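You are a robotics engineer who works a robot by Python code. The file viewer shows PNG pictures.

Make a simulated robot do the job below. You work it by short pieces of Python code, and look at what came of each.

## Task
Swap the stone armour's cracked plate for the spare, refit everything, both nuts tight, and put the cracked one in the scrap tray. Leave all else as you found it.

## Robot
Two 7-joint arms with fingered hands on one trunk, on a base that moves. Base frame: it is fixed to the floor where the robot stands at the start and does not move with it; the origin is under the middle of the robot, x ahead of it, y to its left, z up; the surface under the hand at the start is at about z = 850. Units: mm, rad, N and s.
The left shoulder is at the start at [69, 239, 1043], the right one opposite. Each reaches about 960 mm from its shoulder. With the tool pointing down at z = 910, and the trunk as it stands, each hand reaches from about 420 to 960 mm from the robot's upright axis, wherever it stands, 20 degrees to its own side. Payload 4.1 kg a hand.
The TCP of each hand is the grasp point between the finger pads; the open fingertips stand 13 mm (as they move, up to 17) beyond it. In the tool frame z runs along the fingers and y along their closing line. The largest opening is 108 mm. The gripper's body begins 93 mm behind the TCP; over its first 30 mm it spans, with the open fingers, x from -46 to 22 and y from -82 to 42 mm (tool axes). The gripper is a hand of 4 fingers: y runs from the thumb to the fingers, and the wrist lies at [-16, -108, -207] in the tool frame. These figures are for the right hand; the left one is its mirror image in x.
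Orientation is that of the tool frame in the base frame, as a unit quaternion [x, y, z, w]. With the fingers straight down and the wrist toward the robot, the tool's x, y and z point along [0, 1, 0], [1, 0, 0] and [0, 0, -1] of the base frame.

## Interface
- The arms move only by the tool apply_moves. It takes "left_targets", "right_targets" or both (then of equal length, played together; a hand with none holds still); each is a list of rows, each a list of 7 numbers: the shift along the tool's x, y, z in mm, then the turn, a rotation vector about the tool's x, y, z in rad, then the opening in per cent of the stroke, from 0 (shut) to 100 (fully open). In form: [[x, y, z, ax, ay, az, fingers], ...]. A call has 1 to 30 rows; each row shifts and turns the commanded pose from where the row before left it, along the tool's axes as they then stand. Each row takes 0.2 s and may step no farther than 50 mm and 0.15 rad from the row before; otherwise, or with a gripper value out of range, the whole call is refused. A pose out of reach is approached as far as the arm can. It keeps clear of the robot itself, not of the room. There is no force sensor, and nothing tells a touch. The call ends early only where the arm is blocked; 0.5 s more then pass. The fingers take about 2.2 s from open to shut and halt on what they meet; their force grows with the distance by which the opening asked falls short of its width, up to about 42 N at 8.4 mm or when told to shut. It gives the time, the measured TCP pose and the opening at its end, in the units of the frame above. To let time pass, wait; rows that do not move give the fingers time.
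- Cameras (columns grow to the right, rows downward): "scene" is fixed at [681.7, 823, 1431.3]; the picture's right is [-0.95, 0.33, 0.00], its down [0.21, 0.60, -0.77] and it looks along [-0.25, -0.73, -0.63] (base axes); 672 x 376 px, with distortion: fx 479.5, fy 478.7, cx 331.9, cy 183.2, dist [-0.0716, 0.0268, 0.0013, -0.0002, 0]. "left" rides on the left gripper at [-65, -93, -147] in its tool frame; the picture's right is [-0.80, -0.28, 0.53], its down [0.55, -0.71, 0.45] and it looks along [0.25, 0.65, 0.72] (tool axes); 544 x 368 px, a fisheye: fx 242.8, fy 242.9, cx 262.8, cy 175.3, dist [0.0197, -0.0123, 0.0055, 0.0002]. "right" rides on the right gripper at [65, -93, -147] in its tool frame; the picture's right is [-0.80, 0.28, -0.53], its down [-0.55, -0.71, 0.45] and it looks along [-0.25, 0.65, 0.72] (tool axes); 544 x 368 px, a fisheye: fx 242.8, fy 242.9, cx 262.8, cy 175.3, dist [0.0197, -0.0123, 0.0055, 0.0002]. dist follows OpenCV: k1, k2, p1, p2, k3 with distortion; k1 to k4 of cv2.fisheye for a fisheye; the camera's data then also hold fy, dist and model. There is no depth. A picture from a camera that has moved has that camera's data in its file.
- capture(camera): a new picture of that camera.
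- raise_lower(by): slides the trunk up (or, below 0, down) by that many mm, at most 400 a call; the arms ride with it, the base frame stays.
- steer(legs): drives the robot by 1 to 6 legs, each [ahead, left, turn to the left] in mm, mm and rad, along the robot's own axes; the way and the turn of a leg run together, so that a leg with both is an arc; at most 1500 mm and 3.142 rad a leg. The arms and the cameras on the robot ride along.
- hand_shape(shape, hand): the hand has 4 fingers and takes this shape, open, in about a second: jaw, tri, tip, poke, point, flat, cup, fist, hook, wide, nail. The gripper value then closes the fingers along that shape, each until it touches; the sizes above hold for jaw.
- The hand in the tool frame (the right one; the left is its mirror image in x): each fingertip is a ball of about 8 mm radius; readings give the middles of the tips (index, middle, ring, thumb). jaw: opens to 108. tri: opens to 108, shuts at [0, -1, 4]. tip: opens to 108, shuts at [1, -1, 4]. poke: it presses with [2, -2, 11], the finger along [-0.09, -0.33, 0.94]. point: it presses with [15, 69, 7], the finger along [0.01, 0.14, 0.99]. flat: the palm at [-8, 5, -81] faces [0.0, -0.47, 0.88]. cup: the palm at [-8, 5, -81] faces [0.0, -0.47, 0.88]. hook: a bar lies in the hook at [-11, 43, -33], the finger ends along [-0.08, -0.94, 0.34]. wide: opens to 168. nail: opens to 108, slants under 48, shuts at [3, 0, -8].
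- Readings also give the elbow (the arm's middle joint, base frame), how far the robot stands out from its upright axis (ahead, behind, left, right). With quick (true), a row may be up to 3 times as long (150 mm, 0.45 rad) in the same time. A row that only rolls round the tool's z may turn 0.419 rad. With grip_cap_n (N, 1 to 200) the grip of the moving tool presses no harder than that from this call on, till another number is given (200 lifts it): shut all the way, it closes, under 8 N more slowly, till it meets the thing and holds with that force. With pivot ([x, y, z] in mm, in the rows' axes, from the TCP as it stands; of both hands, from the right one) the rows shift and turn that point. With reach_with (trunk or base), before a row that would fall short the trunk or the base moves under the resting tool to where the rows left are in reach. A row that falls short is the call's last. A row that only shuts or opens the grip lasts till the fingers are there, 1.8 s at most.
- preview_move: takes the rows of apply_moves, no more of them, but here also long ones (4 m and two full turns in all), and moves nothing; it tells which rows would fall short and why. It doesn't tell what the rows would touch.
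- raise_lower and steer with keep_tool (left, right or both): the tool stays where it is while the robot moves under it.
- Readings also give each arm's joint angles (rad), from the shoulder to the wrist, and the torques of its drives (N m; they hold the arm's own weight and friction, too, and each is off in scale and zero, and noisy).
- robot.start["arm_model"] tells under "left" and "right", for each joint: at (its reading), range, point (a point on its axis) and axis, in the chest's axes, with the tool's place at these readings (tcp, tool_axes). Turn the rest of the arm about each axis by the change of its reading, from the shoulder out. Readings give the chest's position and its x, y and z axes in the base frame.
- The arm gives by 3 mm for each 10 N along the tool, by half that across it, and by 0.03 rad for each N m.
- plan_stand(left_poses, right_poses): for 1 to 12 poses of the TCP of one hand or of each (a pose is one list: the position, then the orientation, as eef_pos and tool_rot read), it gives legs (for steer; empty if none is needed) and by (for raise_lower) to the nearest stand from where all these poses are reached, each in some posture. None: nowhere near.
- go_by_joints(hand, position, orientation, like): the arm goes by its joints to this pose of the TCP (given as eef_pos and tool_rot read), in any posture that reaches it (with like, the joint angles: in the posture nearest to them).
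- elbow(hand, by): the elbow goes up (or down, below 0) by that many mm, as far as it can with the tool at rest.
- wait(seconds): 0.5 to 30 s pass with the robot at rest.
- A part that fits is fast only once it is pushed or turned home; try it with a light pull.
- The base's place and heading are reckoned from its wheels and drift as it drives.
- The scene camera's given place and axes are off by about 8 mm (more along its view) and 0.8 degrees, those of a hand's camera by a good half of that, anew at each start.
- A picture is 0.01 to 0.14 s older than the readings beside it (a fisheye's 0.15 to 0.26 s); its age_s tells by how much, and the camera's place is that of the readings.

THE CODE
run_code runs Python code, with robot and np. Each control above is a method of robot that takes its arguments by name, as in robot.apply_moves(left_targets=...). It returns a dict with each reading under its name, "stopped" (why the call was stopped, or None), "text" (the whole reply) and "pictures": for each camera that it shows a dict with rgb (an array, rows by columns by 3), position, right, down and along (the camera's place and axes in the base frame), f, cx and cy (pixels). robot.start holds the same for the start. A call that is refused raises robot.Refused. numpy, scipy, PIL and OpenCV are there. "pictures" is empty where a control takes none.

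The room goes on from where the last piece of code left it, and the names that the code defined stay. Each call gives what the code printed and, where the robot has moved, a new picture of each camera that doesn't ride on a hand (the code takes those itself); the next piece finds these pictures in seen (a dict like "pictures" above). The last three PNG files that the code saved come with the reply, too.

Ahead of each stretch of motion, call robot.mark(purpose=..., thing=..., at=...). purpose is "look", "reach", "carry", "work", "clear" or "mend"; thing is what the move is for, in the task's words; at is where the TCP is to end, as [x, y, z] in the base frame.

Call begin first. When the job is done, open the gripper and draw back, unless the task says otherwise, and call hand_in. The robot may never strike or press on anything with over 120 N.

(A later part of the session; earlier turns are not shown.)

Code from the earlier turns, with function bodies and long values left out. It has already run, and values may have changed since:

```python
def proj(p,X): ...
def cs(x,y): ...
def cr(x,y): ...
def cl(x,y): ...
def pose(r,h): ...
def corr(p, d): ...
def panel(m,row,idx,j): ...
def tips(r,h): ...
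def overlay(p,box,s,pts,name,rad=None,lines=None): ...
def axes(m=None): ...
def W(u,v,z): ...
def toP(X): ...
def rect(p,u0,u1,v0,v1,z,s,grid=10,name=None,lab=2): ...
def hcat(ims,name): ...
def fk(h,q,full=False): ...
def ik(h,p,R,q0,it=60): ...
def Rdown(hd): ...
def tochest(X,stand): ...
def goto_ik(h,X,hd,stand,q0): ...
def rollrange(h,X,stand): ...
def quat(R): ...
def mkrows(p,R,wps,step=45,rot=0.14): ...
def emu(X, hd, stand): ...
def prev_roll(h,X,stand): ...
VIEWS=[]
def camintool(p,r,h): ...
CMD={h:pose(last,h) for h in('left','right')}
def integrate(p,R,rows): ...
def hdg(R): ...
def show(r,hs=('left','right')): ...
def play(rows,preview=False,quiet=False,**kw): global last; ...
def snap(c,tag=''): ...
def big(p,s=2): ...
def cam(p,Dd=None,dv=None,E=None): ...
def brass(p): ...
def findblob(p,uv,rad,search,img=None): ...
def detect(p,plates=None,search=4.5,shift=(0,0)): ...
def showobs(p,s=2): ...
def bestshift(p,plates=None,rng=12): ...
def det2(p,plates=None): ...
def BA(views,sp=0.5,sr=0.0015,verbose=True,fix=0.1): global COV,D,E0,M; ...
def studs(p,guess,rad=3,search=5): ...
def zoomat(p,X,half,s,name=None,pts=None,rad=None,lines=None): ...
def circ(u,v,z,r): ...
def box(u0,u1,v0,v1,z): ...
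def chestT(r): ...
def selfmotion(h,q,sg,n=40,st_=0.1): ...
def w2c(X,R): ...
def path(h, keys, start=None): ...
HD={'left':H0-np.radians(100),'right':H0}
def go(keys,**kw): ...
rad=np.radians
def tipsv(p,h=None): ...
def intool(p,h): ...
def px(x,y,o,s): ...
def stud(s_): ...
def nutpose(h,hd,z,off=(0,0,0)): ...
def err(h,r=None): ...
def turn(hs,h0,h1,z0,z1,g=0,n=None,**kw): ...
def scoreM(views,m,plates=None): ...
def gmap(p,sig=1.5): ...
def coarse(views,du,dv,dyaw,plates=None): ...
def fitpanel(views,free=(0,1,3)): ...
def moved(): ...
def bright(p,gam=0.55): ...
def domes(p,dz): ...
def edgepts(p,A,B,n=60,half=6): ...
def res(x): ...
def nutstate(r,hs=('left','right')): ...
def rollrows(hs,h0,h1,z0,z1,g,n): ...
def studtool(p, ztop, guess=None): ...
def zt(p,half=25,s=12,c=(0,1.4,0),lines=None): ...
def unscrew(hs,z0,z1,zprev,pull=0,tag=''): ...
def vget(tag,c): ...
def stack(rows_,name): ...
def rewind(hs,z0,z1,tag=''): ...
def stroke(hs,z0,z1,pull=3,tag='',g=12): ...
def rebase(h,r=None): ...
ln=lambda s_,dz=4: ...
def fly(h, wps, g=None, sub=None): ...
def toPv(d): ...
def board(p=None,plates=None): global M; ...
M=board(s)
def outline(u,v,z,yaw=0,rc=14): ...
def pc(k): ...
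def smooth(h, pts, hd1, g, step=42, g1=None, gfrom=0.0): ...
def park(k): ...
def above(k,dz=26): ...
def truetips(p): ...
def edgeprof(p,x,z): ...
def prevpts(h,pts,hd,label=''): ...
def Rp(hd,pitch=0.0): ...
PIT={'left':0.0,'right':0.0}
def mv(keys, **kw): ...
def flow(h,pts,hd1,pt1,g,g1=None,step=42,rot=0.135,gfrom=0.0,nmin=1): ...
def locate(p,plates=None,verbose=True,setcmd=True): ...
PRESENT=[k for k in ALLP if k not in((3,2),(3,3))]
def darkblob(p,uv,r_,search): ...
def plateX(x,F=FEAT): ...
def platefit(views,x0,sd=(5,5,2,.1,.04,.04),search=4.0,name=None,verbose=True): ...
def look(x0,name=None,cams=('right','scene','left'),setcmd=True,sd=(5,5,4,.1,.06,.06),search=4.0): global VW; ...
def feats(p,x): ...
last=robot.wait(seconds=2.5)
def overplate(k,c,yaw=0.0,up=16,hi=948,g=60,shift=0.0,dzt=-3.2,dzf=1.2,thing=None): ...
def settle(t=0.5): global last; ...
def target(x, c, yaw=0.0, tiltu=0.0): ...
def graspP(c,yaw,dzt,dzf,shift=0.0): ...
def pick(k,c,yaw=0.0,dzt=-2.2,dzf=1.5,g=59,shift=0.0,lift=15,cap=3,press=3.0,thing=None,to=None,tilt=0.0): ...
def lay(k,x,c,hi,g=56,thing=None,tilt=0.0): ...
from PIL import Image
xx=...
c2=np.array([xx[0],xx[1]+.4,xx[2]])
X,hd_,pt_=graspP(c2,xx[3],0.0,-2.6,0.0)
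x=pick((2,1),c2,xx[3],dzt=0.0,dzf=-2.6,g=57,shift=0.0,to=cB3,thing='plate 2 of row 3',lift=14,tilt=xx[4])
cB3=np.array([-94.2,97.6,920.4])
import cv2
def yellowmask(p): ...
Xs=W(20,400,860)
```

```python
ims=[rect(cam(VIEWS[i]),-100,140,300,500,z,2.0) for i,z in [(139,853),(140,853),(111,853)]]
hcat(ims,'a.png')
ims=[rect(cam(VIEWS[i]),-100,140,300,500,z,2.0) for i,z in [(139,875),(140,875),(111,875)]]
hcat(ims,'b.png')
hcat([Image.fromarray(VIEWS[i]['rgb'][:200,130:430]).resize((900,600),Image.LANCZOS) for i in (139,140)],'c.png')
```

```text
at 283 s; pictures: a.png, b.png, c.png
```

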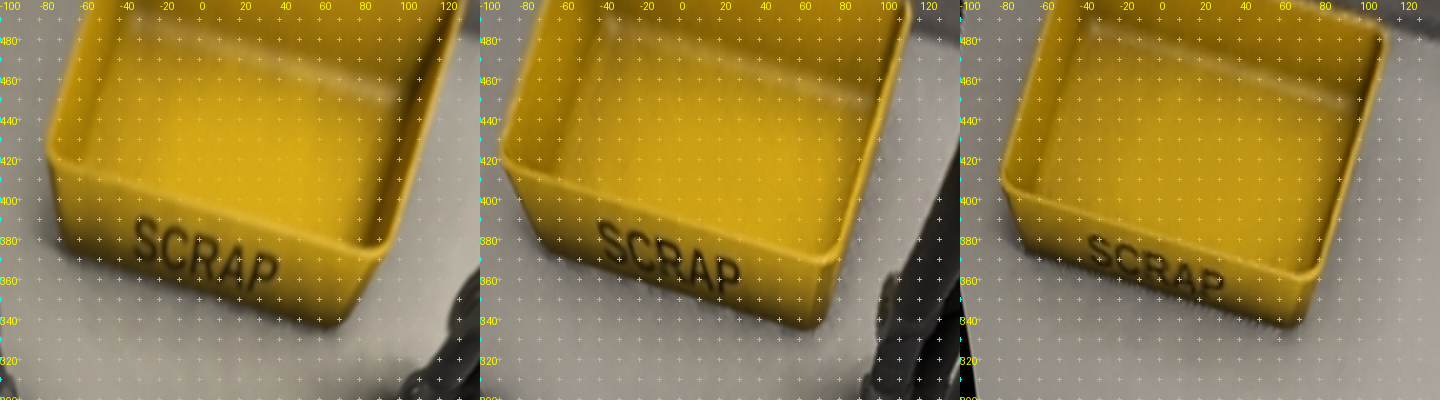

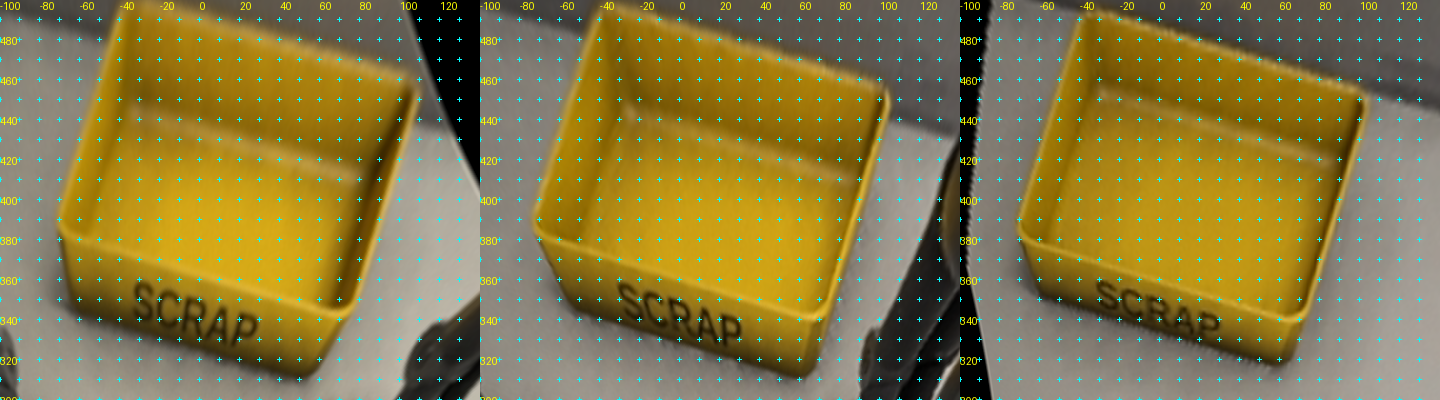

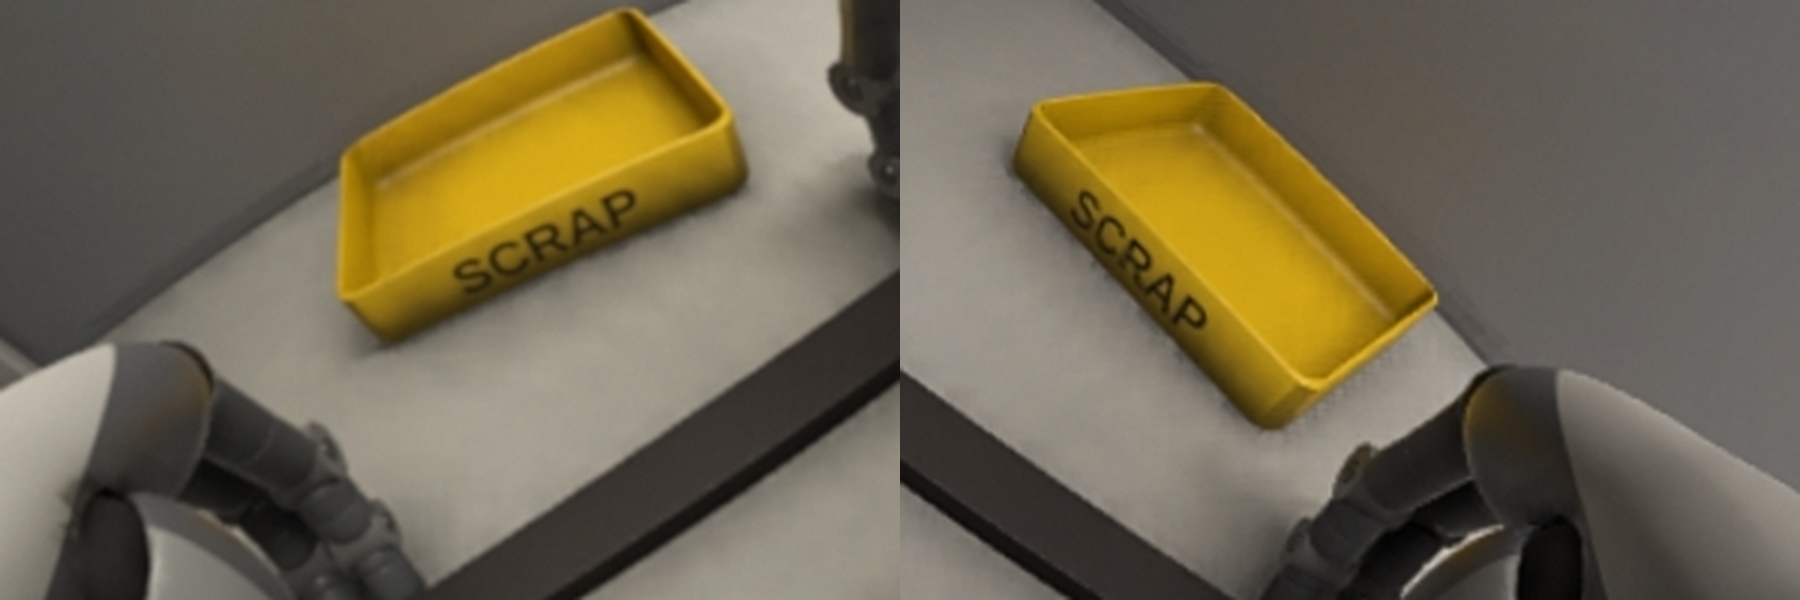

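```python
c=pc((1,1))
X,hd_,pt_=overplate((1,1),c,0.0,up=18,hi=950,g=57,shift=1.0,dzt=-3.0,dzf=1.2,thing='cracked plate')
b=snap('right','over'); locate(b); print((toP(truetips(b))-c).round(1)); print(toP(X))
a=snap('scene','over'); board(a)
hcat([zoomat(bright(b,.65),W(*c),90,5),zoomat(bright(a,.65),W(*c),60,7)],'a.png')
```

```text
right true P [-21.   53.1 909.7] rot err [-0.34  0.06 -0.28] dv [ 1.  -1.5  0.5  0.1  0.6 -0.7] n 16 rms 0.22 sd [0.12 0.12 0.26] vs cmd [ 2.3 -1.2  0.8]
[[ 11.2 -39.8  19.9]
 [ -7.5 -40.1  21.2]
 [ -1.4  37.5  15.5]]
[-23.27  54.36 890.88]
board shift [-0.02 -0.13] -0.01 8
at 285 s; pictures: scene, a.png
```

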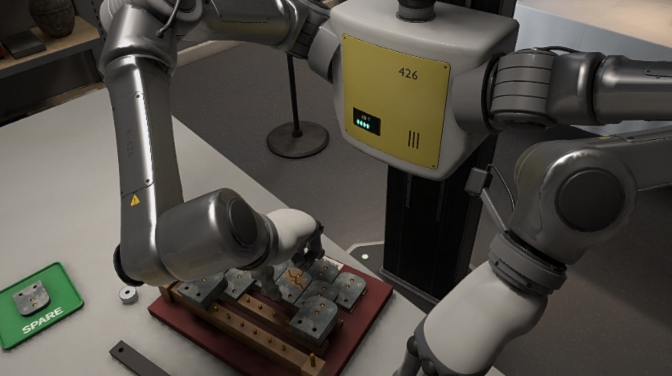

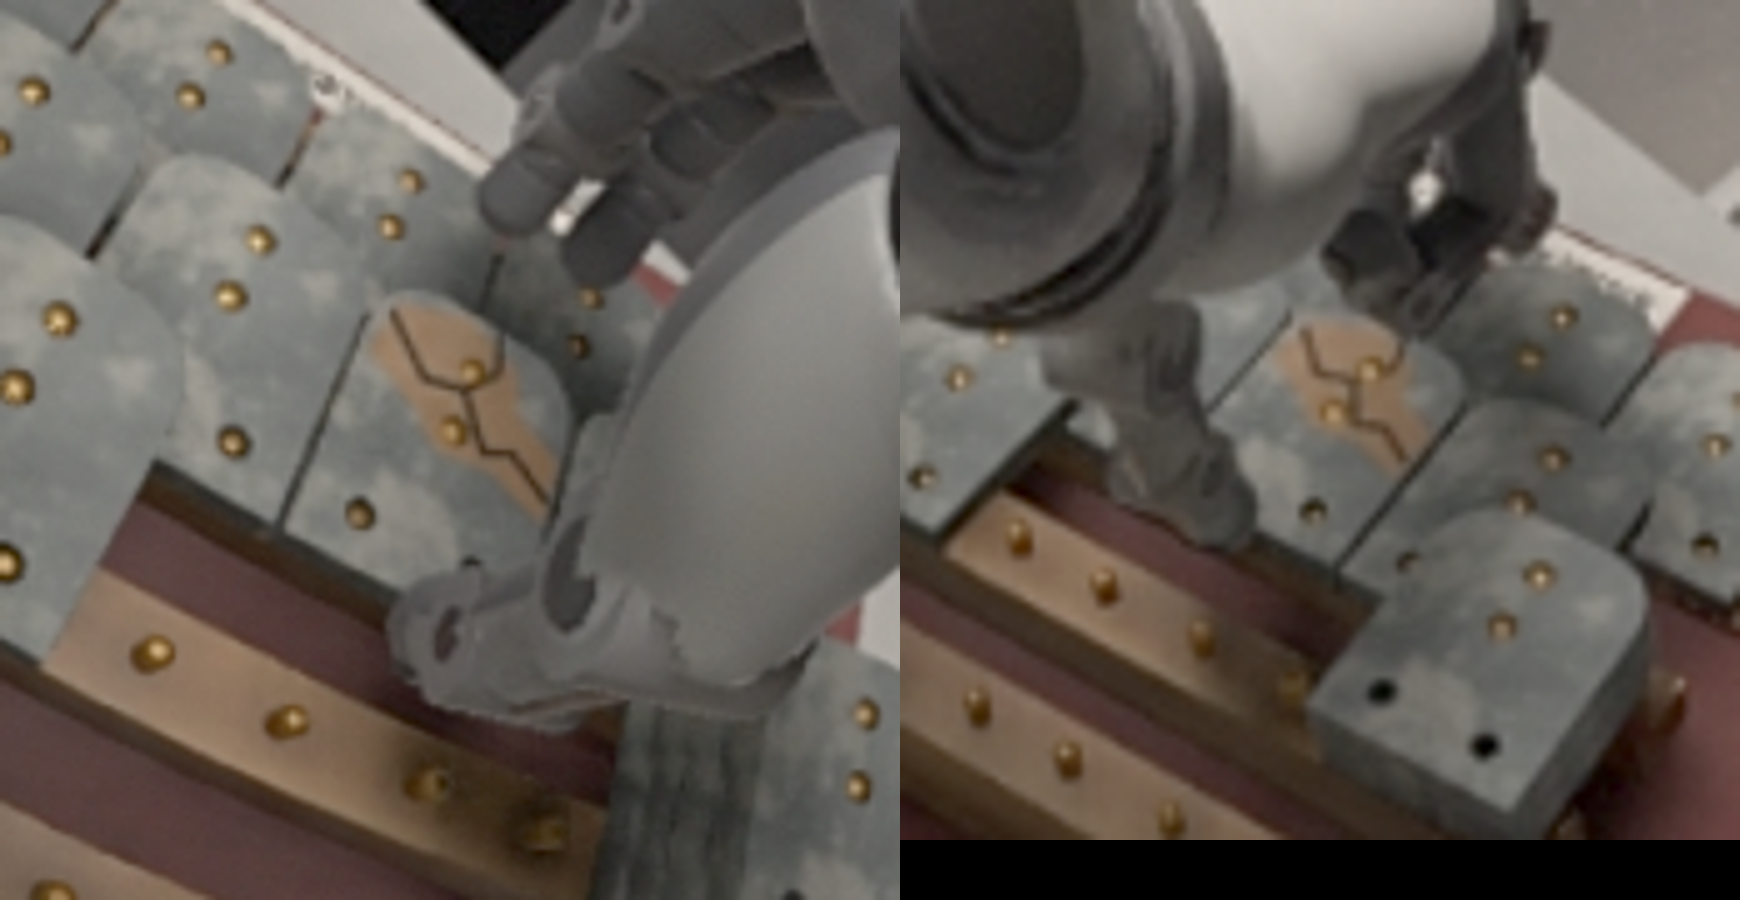

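```python
def pv(keys,**kw):
    import io,contextlib
    f=io.StringIO()
    with contextlib.redirect_stdout(f): t=mv(keys,preview=True,**kw)
    return t.split('\n')[0][:300]
for hdd in (-107,-90,-75,-60,-45,-30,-17):
    h1=M[3]+rad(hdd)
    ks=flow('right',[W(-23,58,930),W(-15,200,925),W(14,408,915),W(14,408,866)],h1,PIT['right'],47,step=30,rot=.12)
    print(hdd,len(ks),pv({'right':ks[:30]}))
```

```text
-107 16 right hand would fall short: row 5, 6, 7, 8, 9, 10, 11, 12, 13 (row 5: joint 3, 6 at its end (1 is at the shoulder); short by 23.0 mm and 0.07 rad; no clear posture reaches the last pose from here; it does with the base 141.0 mm ahead and 141.0 to the left; with reach_with the robot looks for a plac
-90 16 right hand would fall short: row 5, 6, 7, 8, 9, 10, 11, 12, 13 (row 5: joint 3, 6 at its end (1 is at the shoulder); short by 24.0 mm and 0.087 rad; no clear posture reaches the last pose from here; it does with the base 200.0 mm ahead and 0.0 to the left; with reach_with the robot looks for a place
-75 16 right hand would fall short: row 5, 6, 7, 8, 9, 10, 11 (row 5: joint 3, 6 at its end (1 is at the shoulder); short by 25.0 mm and 0.105 rad; no clear posture reaches the last pose from here; it does with the base 200.0 mm ahead and 0.0 to the left; with reach_with the robot looks for a place from wh
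-60 18 right hand would fall short: row 5, 6, 7, 8, 9, 10, 15 (row 5: joint 3, 6 at its end (1 is at the shoulder); short by 8.0 mm and 0.035 rad; no clear posture reaches the last pose from here; it does with the base 71.0 mm ahead and 71.0 to the left; it does with the tool turned by [0.489, -0.175, 0.05
-45 20 right hand would fall short: row 6, 7, 8, 9, 14 (row 6: joint 3, 6 at its end (1 is at the shoulder); short by 13.0 mm and 0.052 rad; no clear posture reaches the last pose from here; it does with the base 100.0 mm ahead and 0.0 to the left; it does with the tool turned by [0.524, -0.052, 0.052] rad
-30 22 right hand would fall short: row 6, 7, 8, 9 (row 6: the arm would meet the robot's body; short by 4.0 mm and 0.017 rad; another posture of the arm reaches the last pose; with reach_with the robot looks for a place from which the rows are in reach)
-17 24 right hand would fall short: row 7, 8, 9, 10, 11 (row 7: the arm would meet the robot's body; short by 9.0 mm and 0.052 rad; another posture of the arm reaches the last pose; with reach_with the robot looks for a place from which the rows are in reach)
at 285 s; pictures: scene
```

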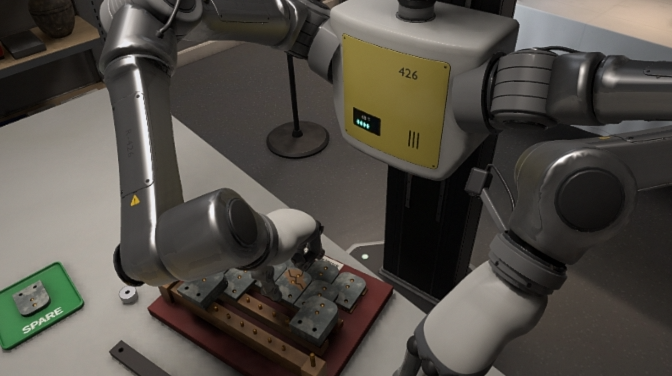

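```python
def flow2(h,wps,g,g1=None,step=36,rot=0.13,gfrom=0.0,start=None):
    # wps: list of (pos, heading, pitch); rounded corners, even pace
    s0=start or (CMD[h][0],HD[h],PIT[h])
    P_=[np.r_[s0[0],s0[1],s0[2]]]+[np.r_[p,a_,b_] for p,a_,b_ in wps]
    for it in range(3):
        Q=[P_[0]]
        for i in range(len(P_)-1):
            a_,b_=P_[i],P_[i+1]; L=np.linalg.norm((b_-a_)[:3]); f=min(.25,20/max(L,1e-6)/(it+1))
            if i>0: Q.append(a_+(b_-a_)*f)
            if i<len(P_)-2: Q.append(b_-(b_-a_)*f)
        P_=Q+[P_[-1]]
    P_=np.array(P_); d=np.diff(P_,axis=0)
    dl=np.maximum(np.linalg.norm(d[:,:3]*[1,1,1.7],axis=1)/step,np.linalg.norm(d[:,3:],axis=1)/rot); S_=np.r_[0,np.cumsum(dl)]
    n=int(np.ceil(S_[-1])); g1=g if g1 is None else g1; out=[]
    for i in range(1,n+1):
        q=np.array([np.interp(i/n*S_[-1],S_,P_[:,j]) for j in range(5)])
        out.append((q[:3],q[3],q[4],g+(g1-g)*np.clip((i/n-gfrom)/0.4,0,1),1))
    return out
hP=lambda d: M[3]+rad(d)
pt=PIT['right']
for name,wp in {
 'a':[((-23,56,935),-180),((10,110,945),-110),((20,230,935),-50),((14,405,915),-20),((14,405,866),-20)],
 'b':[((-23,56,935),-180),((30,100,948),-110),((40,200,945),-50),((14,405,915),-20),((14,405,866),-20)],
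 'c':[((-23,56,935),-180),((60,110,955),-110),((70,220,945),-50),((14,405,915),-20),((14,405,866),-20)],
 'd':[((-23,56,935),-180),((30,100,948),-110),((40,200,945),-60),((14,400,915),-35),((14,400,866),-35)],
 }.items():
    ks=flow2('right',[(W(*p),hP(a_),pt) for p,a_ in wp],47,step=44,rot=.145)
    print(name,len(ks),pv({'right':ks[:30]}))
```

```text
a 22 every row is in reach
b 23 every row is in reach
c 23 every row is in reach
d 22 every row is in reach
at 285 s; pictures: scene
```

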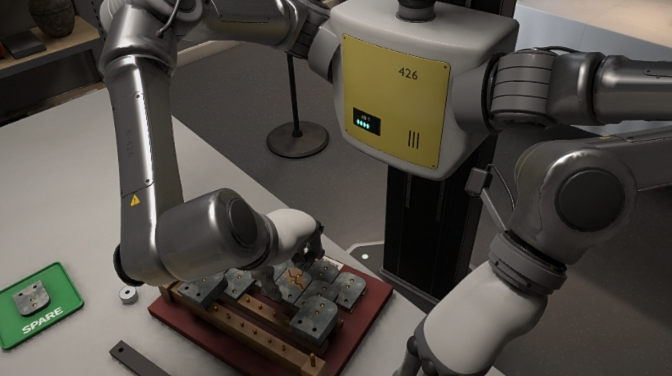

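```python
x=pick((1,1),c,0.0,dzt=-3.0,dzf=1.2,g=57,shift=1.0,to=(14,410,862),thing='cracked plate',lift=16)
```

```text
t=287.9 right: P[-24.   54.4 890.9] hd -179.8 err [-0.5  0.6  3. ] [-0.21 -0.23  0.27] w 54.0 elbow [ 705.  159. 1218.] q [2.021, 0.325, -2.098, 1.262, -0.274, 1.566, 0.682] stop None
    tips [[10.4, 33.7, 5.1], [-10.7, 34.6, 4.1]] [-2.7, -35.7, 3.2] tau [23.79, 7.68, 4.35, -0.4, 0.84, 0.35, 0.09]
right true P [-23.9  53.6 890.4] rot err [-0.47  0.17 -0.26] dv [-0.5 -0.6 -0.5  0.   0.7 -0.5] n 14 rms 0.24 sd [0.14 0.13 0.28] vs cmd [-0.7 -0.8  2.5]
  tips [[9.3, -35.6, -0.0], [-11.8, -36.3, 1.1], [-3.5, 33.8, -4.0]]
right true P [-25.   53.8 905.5] rot err [-0.27  0.16 -0.27] dv [-0.5  0.5 -1.   0.1  0.6 -0.5] n 14 rms 0.23 sd [0.14 0.14 0.31] vs cmd [-1.7 -0.5 -1.4]
plate not seen
at 290 s; pictures: scene
```

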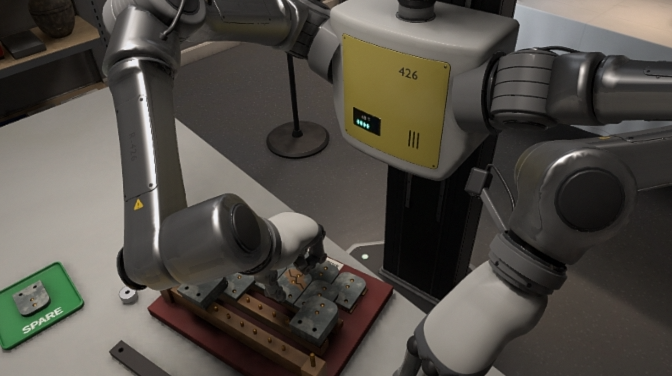

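```python
hcat([zoomat(bright(VW[0],.65),W(*c),80,4),zoomat(bright(VW[1],.65),W(*c),54,6),zoomat(bright(VW[2],.65),W(*c),54,6)],'a.png')
print(last['right_width'],last['right_fingertips'])
for dz,dv,tl in [(4,-4,.15),(5,-3,.15),(4,0,.15),(0,0,0),(8,0,.2)]:
    xx=platefit(VW,[c[0],c[1]+dv,c[2]+dz,0,tl,0],sd=(5,5,4,.1,.1,.1),search=5,name='b.png')
    if xx is not None: break
print(c)
```

```text
51.3 [[9.8, 33.0, 5.6], [-9.7, 34.5, 4.3], [-27.3, -8.2, -59.9], [-3.3, -33.2, 3.1]]
plate not seen
plate not seen
plate [-23.95  54.45 885.93  -2.74   5.48   3.81] sd [1.32 0.42 2.06 2.41 6.02 4.63] [('r', 3), ('s', 2), ('l', 2)] rms 0.16
[-22.97  55.08 888.19]
at 290 s; pictures: a.png, b.png
```

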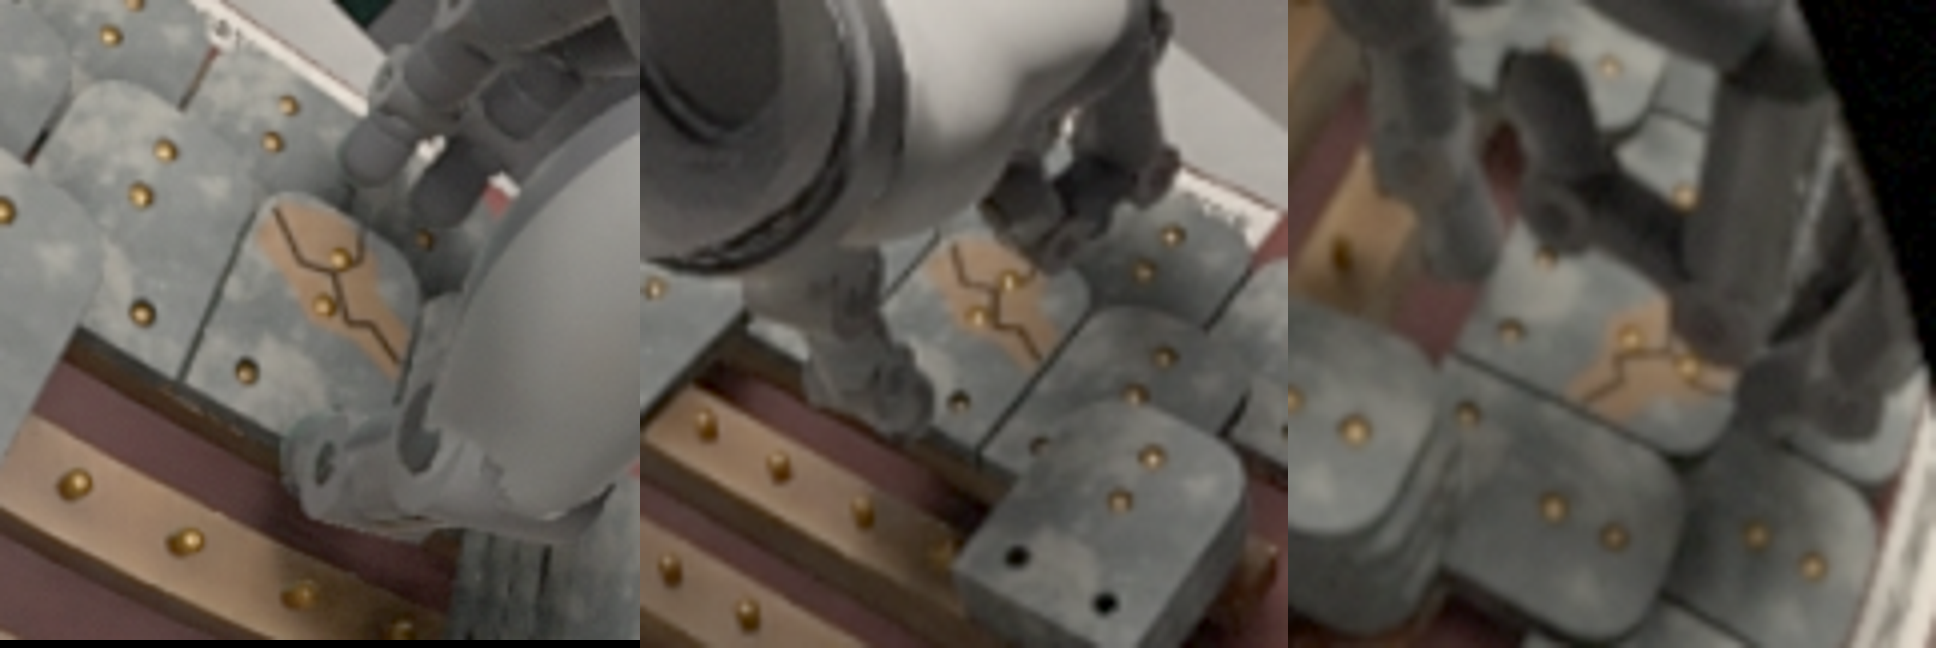

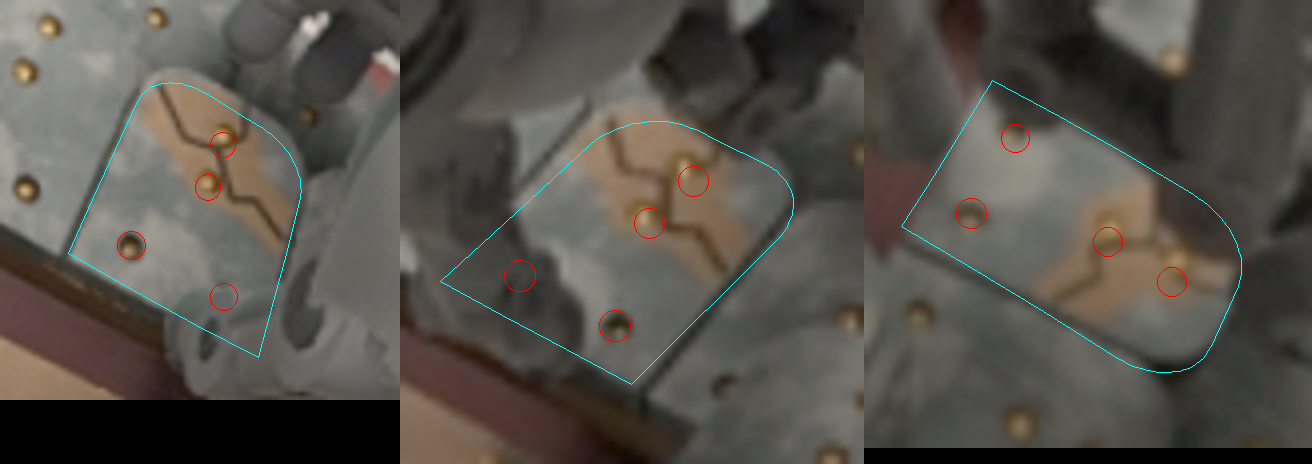

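```python
def pick(k,c,yaw=0.0,dzt=-3.0,dzf=1.2,g=57,shift=0.0,lift=15,cap=3,press=3.0,thing=None,to=None,tilt=0.0,gc=43,pre=True,name='a.png'):
    global GC
    GC=gc
    X,hd_,pt_=graspP(c,yaw,dzt,dzf,shift)
    if pre: r=mv({'right':[(X+[0,0,5],hd_,pt_,g,2),(X,hd_,pt_,g,2)]},quiet=True)
    r=play({'right':[[0,0,0,0,0,0,gc]]},grip_cap_n=cap,quiet=True)
    r=mv({'right':[(X-[0,0,press],hd_,pt_,gc,2)]})
    b=snap('right','grip'); locate(b,setcmd=False)
    if k in PRESENT: PRESENT.remove(k)
    if b.get('tool') is not None: print('  tips',(toP(truetips(b))-c).round(1).tolist())
    robot.mark(purpose='carry',thing=thing or f'plate {k[1]+1} of row {k[0]+1}',at=(W(*to) if to is not None else X+[0,0,lift]).tolist())
    r=mv({'right':[(X+[0,0,lift*.55],hd_,pt_,gc,3),(X+[0,0,lift],hd_,pt_,gc,2)]},quiet=True); settle()
    print('  width',last['right_width'],last['right_fingertips'])
    return look([c[0],c[1],c[2]+lift-.5,yaw,tilt],name,search=4.5)
ol=toP(outline(0,0,0)); x0=np.r_[c,0,0,0]
hcat([zoomat(bright(p,.65),W(*c),int(44*p['f']/np.linalg.norm(W(*c)-cam(p)['position'])),6,pts=plateX(x0),rad=2.8,lines=[plateX(x0,ol)]) for p in VW],'b.png')
X,hd_,pt_=graspP(c,0,-3.0,1.2,-0.6)
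robot.mark(purpose='mend',thing='cracked plate',at=X.tolist())
r=mv({'right':[(X+[0,0,13],hd_,pt_,57,2)]},quiet=True)
r=mv({'right':[(X+[0,0,5],hd_,pt_,57,2),(X,hd_,pt_,57,2)]})
r=play({'right':[[0,0,0,0,0,0,43]]},grip_cap_n=3)
r=mv({'right':[(X-[0,0,3],hd_,pt_,43,2)]}); settle()
b=snap('right','grip'); locate(b,setcmd=False); print('  tips',(toP(truetips(b))-c).round(1).tolist(),last['right_fingertips'],last['right_width'])
a=snap('scene','g'); l=snap('left','g'); locate(l,setcmd=False)
hcat([zoomat(bright(b,.65),W(*c),70,5),zoomat(bright(a,.65),W(*c),44,8),zoomat(bright(l,.65),W(*c),44,8)],'a.png')
```

```text
t=292.0 right: P[-23.3  56.3 891.7] hd -179.2 err [0.3 0.3 0.8] [ 0.07 -0.98  0.79] w 59.1 elbow [ 698.  157. 1219.] q [2.037, 0.321, -2.117, 1.264, -0.269, 1.56, 0.667] stop None
    tips [[10.5, 37.8, 5.4], [-9.5, 38.8, 4.2]] [-3.8, -37.3, 1.9] tau [26.51, 9.01, 5.88, -2.46, 1.25, 0.61, 0.02]
t=292.9 right: P[-23.3  56.6 891.8] hd -179.2 err [0.5 0.5 0.9] [-0.03 -0.93  0.8 ] w 53.8 elbow [ 700.  158. 1218.] q [2.037, 0.321, -2.117, 1.262, -0.267, 1.562, 0.667] stop None
    tips [[8.9, 35.0, 4.1], [-10.0, 35.1, 4.4]] [-3.1, -36.1, 3.9] tau [26.25, 8.19, 5.32, -2.16, 1.26, 0.75, 0.07]
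t=293.4 right: P[-23.5  56.1 891.5] hd -179.2 err [-0.   0.3  3.6] [ 0.12 -0.88  0.79] w 53.3 elbow [ 700.  158. 1218.] q [2.035, 0.321, -2.115, 1.262, -0.269, 1.562, 0.667] stop None
    tips [[9.8, 33.6, 3.4], [-10.0, 35.1, 4.4]] [-3.1, -36.1, 3.9] tau [24.63, 7.74, 4.81, -1.69, 0.84, -0.03, 0.0]
right true P [-23.3  55.4 890.7] rot err [0.03 0.03 0.21] dv [-0.6 -0.7 -0.7  0.1  0.7 -0.5] n 14 rms 0.23 sd [0.13 0.13 0.28] vs cmd [-0.  -0.6  2.8]
  tips [[10.0, -35.1, 1.6], [-10.2, -35.1, 0.8], [-3.8, 33.5, -3.0]] [[10.2, 35.3, 3.6], [-10.0, 35.1, 4.4], [-25.7, -7.3, -65.7], [-3.3, -33.5, 2.9]] 53.5
left true P [-272.2  131.8  972.9] rot err [-0.09 -0.23  0.11] dv [ 1.6  0.4 -1.4  0.1 -0.  -0.1] n 6 rms 0.13 sd [0.99 0.62 1.4 ] vs cmd [-0.3 -1.  -0.2]
at 294 s; pictures: scene, b.png
```

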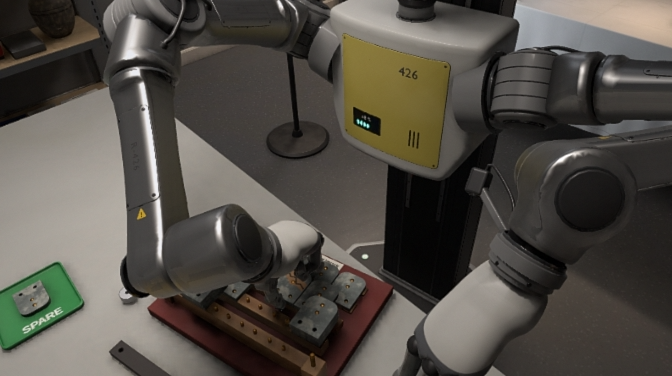

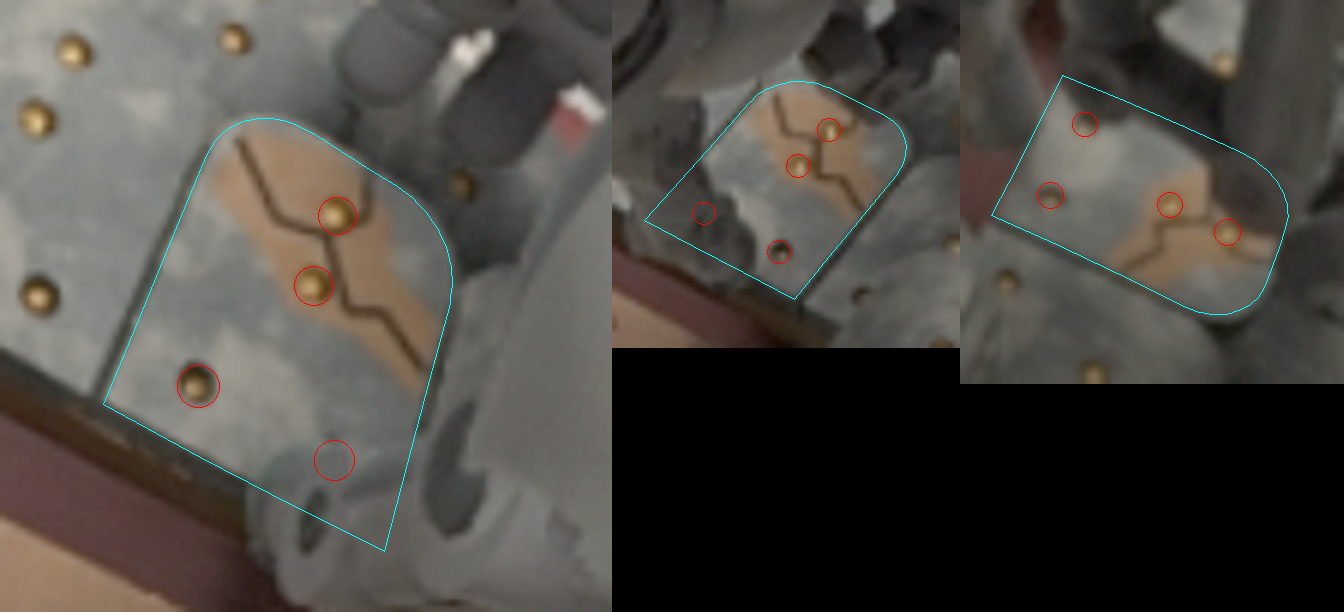

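```python
robot.mark(purpose='carry',thing='cracked plate',at=W(14,408,866).tolist())
r=mv({'right':[(X+[0,0,9],hd_,pt_,43,3),(X+[0,0,16],hd_,pt_,43,2)]}); settle()
print(last['right_width'],last['right_fingertips'])
x=look([c[0],c[1],c[2]+15,0,0],'b.png',search=4.5)
hcat([zoomat(bright(VW[0],.65),W(*c),80,4),zoomat(bright(VW[1],.65),W(*c),54,6),zoomat(bright(VW[2],.65),W(*c),54,6)],'a.png')
```

```text
t=295.6 right: P[-22.8  55.3 907. ] hd -179.3 err [-0.2 -0.8  0.1] [-0.03 -0.93  0.75] w 44.4 elbow [ 698.  157. 1229.] q [2.056, 0.333, -2.105, 1.264, -0.264, 1.583, 0.675] stop None
    tips [[9.3, 30.5, 5.4], [-10.3, 30.9, 4.0]] [-3.4, -31.0, 3.2] tau [27.11, 9.52, 6.14, -2.02, 1.49, 0.9, 0.09]
44.7 [[9.3, 30.5, 5.4], [-10.3, 30.9, 4.0], [-26.7, -8.7, -59.1], [-3.4, -31.0, 3.2]]
right true P [-23.1  55.1 906.7] rot err [ 0.28 -0.09  0.21] dv [-0.4  0.  -0.3  0.1  0.7 -0.5] n 14 rms 0.24 sd [0.15 0.14 0.33] vs cmd [ 0.2 -0.9 -0.2]
plate not seen
at 296 s; pictures: scene, a.png
```

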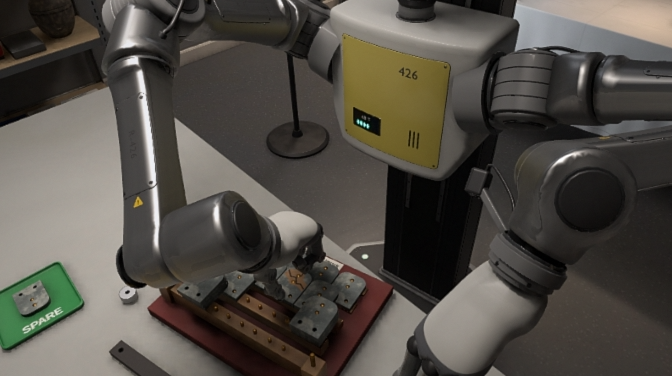

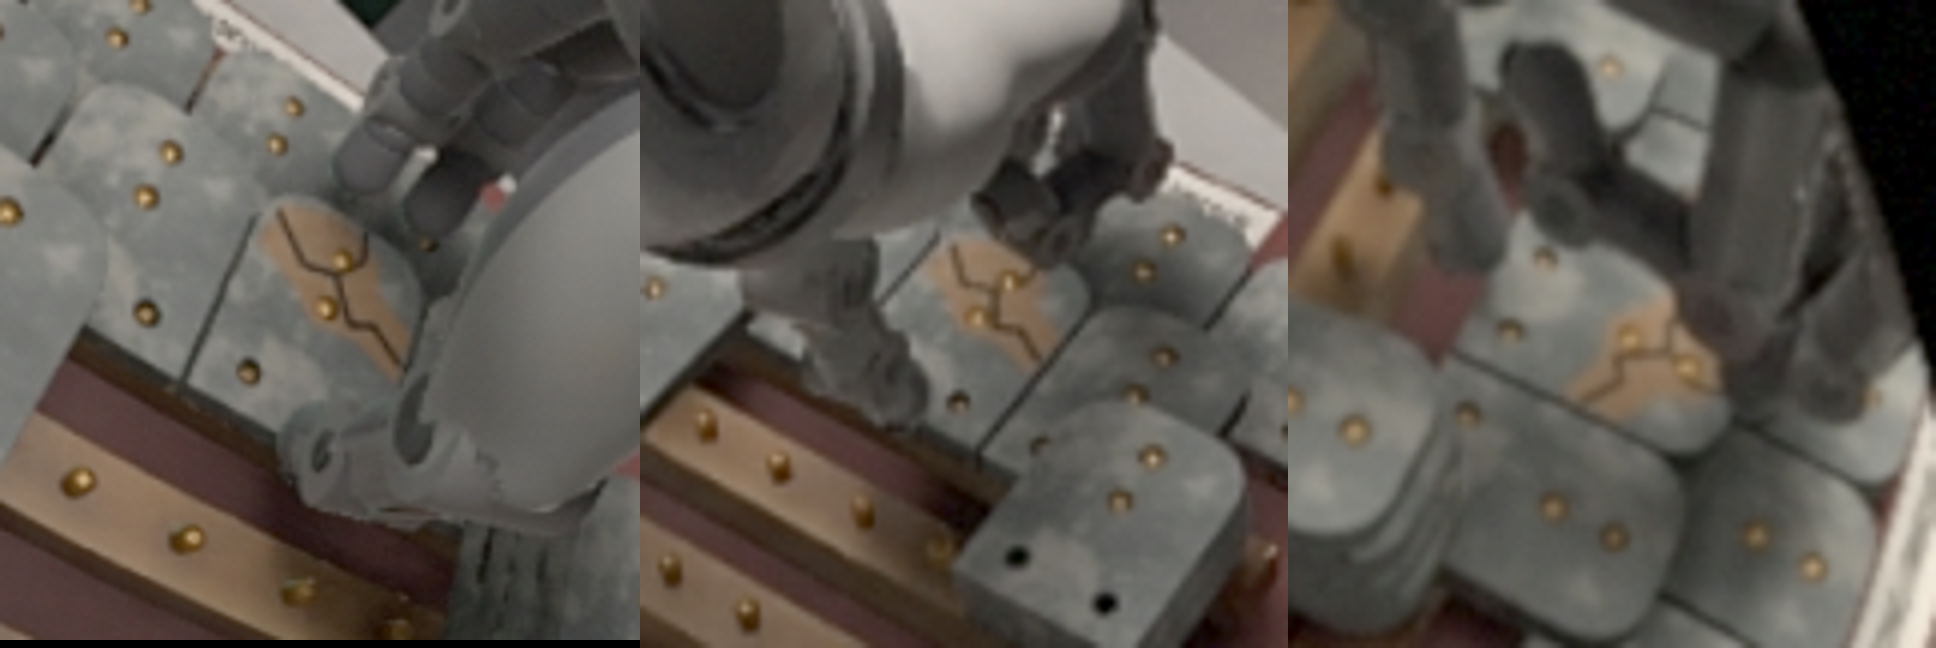

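```python
def patchshift(p0,p1,X,half=9):
    uv=proj(cam(p0),X)[0].round().astype(int); g0=cv2.cvtColor(p0['rgb'],cv2.COLOR_RGB2GRAY).astype(np.float32); g1=cv2.cvtColor(p1['rgb'],cv2.COLOR_RGB2GRAY).astype(np.float32)
    T=g0[uv[1]-half:uv[1]+half+1,uv[0]-half:uv[0]+half+1]; S=g1[uv[1]-half-14:uv[1]+half+15,uv[0]-half-14:uv[0]+half+15]
    T=cv2.resize(T,None,fx=4,fy=4,interpolation=cv2.INTER_CUBIC); S=cv2.resize(S,None,fx=4,fy=4,interpolation=cv2.INTER_CUBIC)
    m=cv2.matchTemplate(S,T,cv2.TM_CCOEFF_NORMED); j,i=np.unravel_index(m.argmax(),m.shape); d=np.array([i-56,j-56])/4
    dz=(proj(cam(p0),X+[0,0,1])[0]-proj(cam(p0),X)[0])
    return d,float(d@dz/(dz@dz)),float(m.max())
X,hd_,pt_=graspP(c,0,-2.6,1.2,-0.4)
robot.mark(purpose='mend',thing='cracked plate',at=X.tolist())
r=mv({'right':[(X+[0,0,13],hd_,pt_,57,3)]},quiet=True)
r=mv({'right':[(X+[0,0,5],hd_,pt_,57,2),(X-[0,0,.7],hd_,pt_,57,2)]})
r=play({'right':[[0,0,0,0,0,0,43]]},grip_cap_n=5); settle()
b0=snap('right','grip'); locate(b0,setcmd=False); print('  tips',(toP(truetips(b0))-c).round(1).tolist(),last['right_fingertips'],last['right_width'])
a0=snap('scene','g')
robot.mark(purpose='carry',thing='cracked plate',at=W(14,408,866).tolist())
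r=mv({'right':[(X+[0,0,3],hd_,pt_,43,2)]}); settle()
b1=snap('right','up'); locate(b1,setcmd=False); print('  tips',(toP(truetips(b1))-c).round(1).tolist(),last['right_fingertips'],last['right_width'])
a1=snap('scene','g')
for nm,dp in (('front',(0,-10,0)),('hole',(11,19,0)),('hole2',(-11,19,0))):
    print(nm,'hand',patchshift(b0,b1,W(*(c+dp)),7),'scene',patchshift(a0,a1,W(*(c+dp)),5))
hcat([zoomat(bright(p,.65),W(*c),56 if p['cam']=='right' else 37,4 if p['cam']=='right' else 6) for p in (b0,b1,a0,a1)],'a.png')
```

```text
t=298.4 right: P[-22.8  56.2 891.3] hd -179.2 err [ 0.6 -0.1  0.9] [ 0.01 -0.67  0.79] w 59.6 elbow [ 702.  159. 1222.] q [2.033, 0.323, -2.108, 1.262, -0.278, 1.562, 0.672] stop None
    tips [[9.5, 39.1, 5.1], [-10.3, 39.7, 4.0]] [-4.2, -37.1, 3.0] tau [26.97, 9.77, 5.51, -1.93, 1.24, 0.54, 0.04]
t=299.5 right: P[-22.5  57.4 891.1] hd -179.2 err [1.7 0.4 0.7] [-0.24 -0.68  0.79] w 53.5 elbow [ 702.  158. 1219.] q [2.03, 0.323, -2.11, 1.258, -0.276, 1.566, 0.67] stop None
    tips [[9.8, 35.5, 3.6], [-10.2, 36.4, 4.2]] [-2.7, -33.6, 3.1] tau [27.03, 9.06, 5.5, -1.72, 1.2, 0.46, 0.07]
right true P [-22.1  56.4 890.8] rot err [-0.1  -0.04  0.19] dv [-0.3 -0.9 -0.4  0.   0.8 -0.6] n 14 rms 0.23 sd [0.14 0.13 0.29] vs cmd [1.2 0.7 0.4]
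  tips [[9.5, -33.6, -0.6], [-9.2, -33.6, 1.1], [-1.9, 34.6, -3.0]] [[8.5, 34.7, 5.8], [-10.2, 34.7, 4.0], [-27.1, -5.6, -67.9], [-2.7, -33.6, 3.1]] 52.7
t=301.1 right: P[-22.7  58.4 894. ] hd -179.2 err [ 2.4  1.2 -0.1] [-0.14 -0.72  0.79] w 52.8 elbow [ 703.  157. 1222.] q [2.035, 0.326, -2.108, 1.26, -0.276, 1.567, 0.672] stop None
    tips [[8.5, 34.7, 5.8], [-10.2, 34.7, 4.0]] [-2.7, -33.6, 3.1] tau [26.79, 9.39, 6.23, -2.15, 1.43, 0.99, 0.04]
right true P [-22.1  56.4 893.3] rot err [-0.07 -0.07  0.18] dv [-1.2 -1.7 -0.7  0.   0.7 -0.6] n 14 rms 0.23 sd [0.14 0.13 0.29] vs cmd [ 1.1  0.7 -0.8]
  tips [[9.5, -33.7, 1.9], [-9.2, -33.6, 3.6], [-2.0, 34.6, -0.5]] [[8.5, 34.7, 5.8], [-10.2, 34.7, 4.0], [-28.1, -6.6, -68.3], [-2.7, -33.6, 3.1]] 53.2
front hand (array([0.  , 0.25]), -0.17595033349900838, 0.9756748676300049) scene (array([ 0.  , -1.25]), 2.813160890440617, 0.9410235285758972)
hole hand (array([-0.25,  0.25]), -0.4496480404964202, 0.9412062168121338) scene (array([-0.25, -0.75]), 1.771164578286574, 0.9809774160385132)
hole2 hand (array([0.25, 0.75]), -0.12209112605299223, 0.9369500875473022) scene (array([ 0.  , -1.25]), 2.8152824959342184, 0.942894697189331)
at 302 s; pictures: scene, a.png
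```

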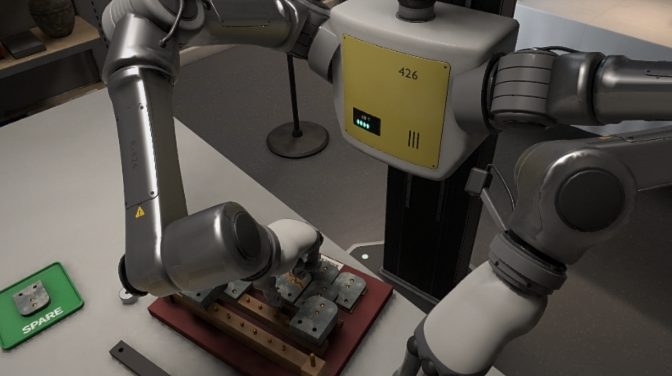

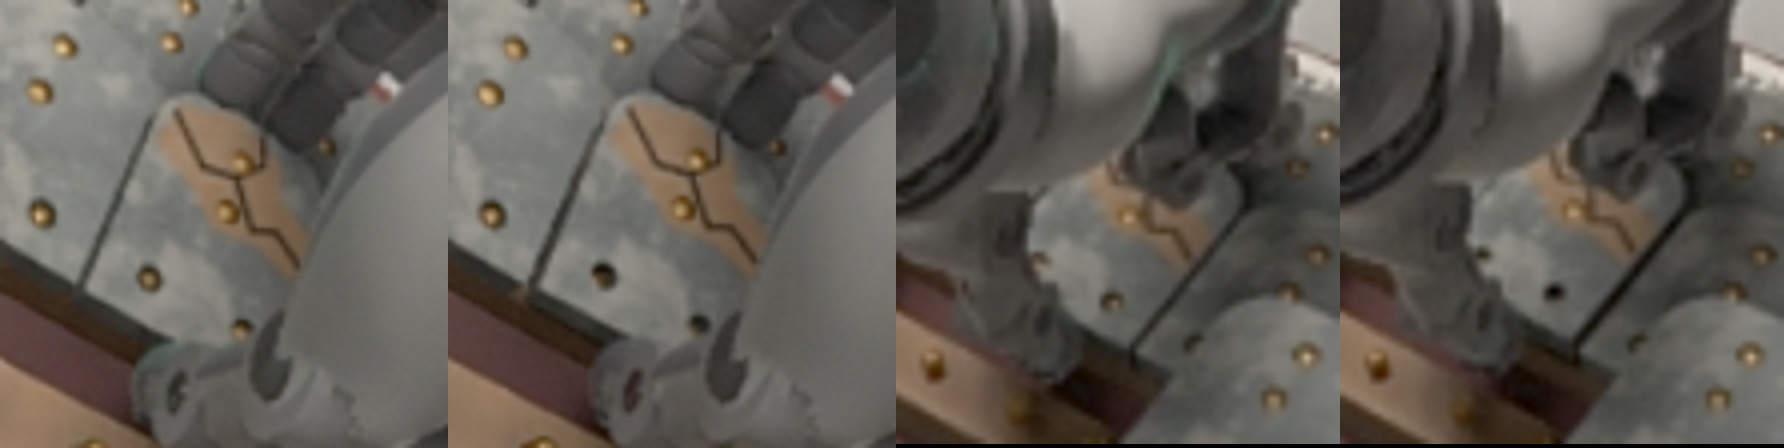

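```python
GC=43
r=mv({'right':[(X+[0,0,10],hd_,pt_,43,3),(X+[0,0,17],hd_,pt_,43,2)]}); settle()
b2=snap('right','up'); locate(b2); print(last['right_fingertips'],last['right_width'])
a2=snap('scene','g')
for nm,dp in (('front',(0,-10,0)),('hole',(11,19,0)),('hole2',(-11,19,0))):
    print(nm,'hand',patchshift(b0,b2,W(*(c+dp)),7))
hcat([zoomat(bright(p,.65),W(*(c+[0,0,15])),56 if p['cam']=='right' else 37,4 if p['cam']=='right' else 6) for p in (b2,a2)],'a.png')
```

```text
t=303.2 right: P[-22.2  56.8 907.6] hd -179.2 err [ 1.5 -0.2 -0.5] [-0.14 -0.72  0.79] w 53.2 elbow [ 701.  154. 1225.] q [2.051, 0.335, -2.098, 1.257, -0.271, 1.59, 0.679] stop None
    tips [[8.5, 34.7, 5.8], [-10.2, 34.7, 4.0]] [-2.7, -33.6, 3.1] tau [26.86, 9.66, 5.85, -2.38, 1.54, 1.09, 0.1]
right true P [-22.8  56.4 907.7] rot err [-0.02 -0.01  0.2 ] dv [-0.7  0.2  0.2  0.1  0.7 -0.6] n 14 rms 0.22 sd [0.15 0.15 0.33] vs cmd [ 0.5  0.6 -0.3]
[[8.5, 34.7, 5.8], [-10.2, 34.7, 4.0], [-28.1, -6.6, -68.3], [-2.7, -33.6, 3.1]] 53.0
front hand (array([-0.25,  0.25]), -0.4317124765975047, 0.9723411202430725)
hole hand (array([-0.5 ,  0.25]), -0.7273950400368774, 0.9342405200004578)
hole2 hand (array([0.  , 1.25]), -0.6746697066782743, 0.907435953617096)
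at 304 s; pictures: scene, a.png
```

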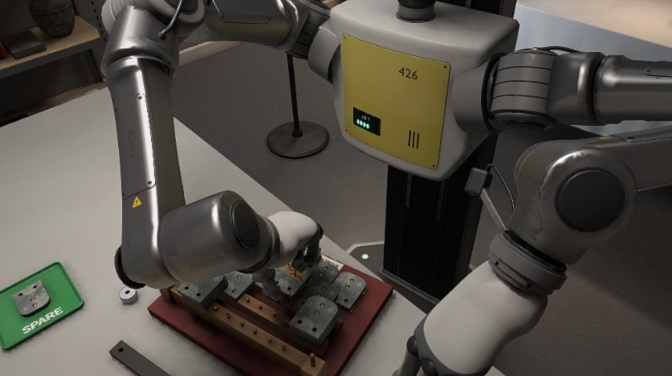

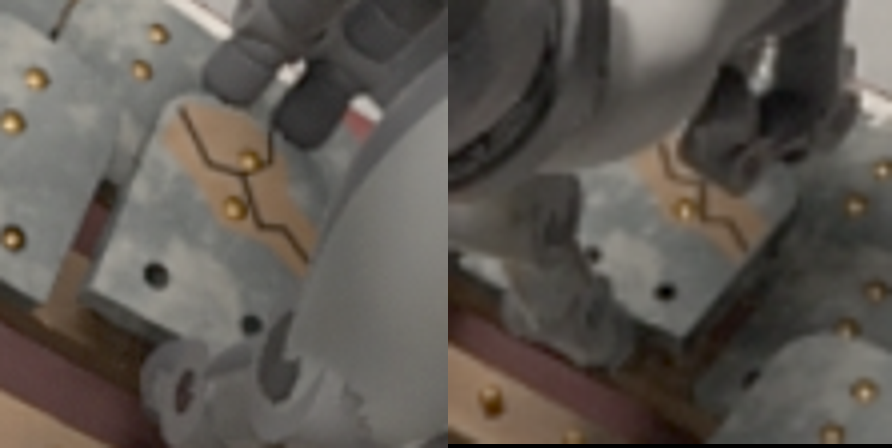

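```python
pt=PIT['right']
wp=[((-23,56,936),-180),((10,110,945),-110),((20,230,935),-50),((15.5,408,915),-20),((15.5,409,897),-20)]
ks=flow2('right',[(W(*p),hP(a_),pt) for p,a_ in wp],43,step=36,rot=.13)
t=pv({'right':ks}); print(len(ks),t)
if 'every row' in t:
    r=mv({'right':ks}); settle()
    b3=snap('right','tray'); print(last['right_width'])
    l=snap('left','tray'); locate(l,setcmd=False)
    Image.fromarray(b3['rgb']).resize((1088,736),Image.LANCZOS).save('a.png')
    hcat([rect(cam(b3),-90,130,310,510,881,3.0),rect(cam(l),-90,130,310,510,881,3.0)],'b.png')
    print(toP(pose(last,'right')[0]))
```

```text
24 every row is in reach
t=309.1 right: P[ 13.5 410.  901.6] hd -19.6 err [-0.5  2.1  4.6] [-0.36 -0.62  0.37] w 52.8 elbow [ 686.  208. 1138.] q [1.864, 0.15, -1.888, 0.461, -1.477, 1.051, -2.138] stop None
    tips [[8.5, 34.7, 5.8], [-10.2, 34.7, 4.0]] [-2.7, -33.6, 3.1] tau [32.35, 9.45, 3.58, -2.86, 0.48, -0.51, 0.11]
52.8
left true P [-272.3  132.1  973.7] rot err [ 0.1  -0.17  0.08] dv [ 1.6  0.4 -0.5  0.3 -0.1 -0.1] n 16 rms 0.14 sd [0.42 0.45 1.26] vs cmd [-0.4 -0.7  0.6]
[ 14.14 410.87 900.2 ]
at 310 s; pictures: scene, a.png, b.png
```

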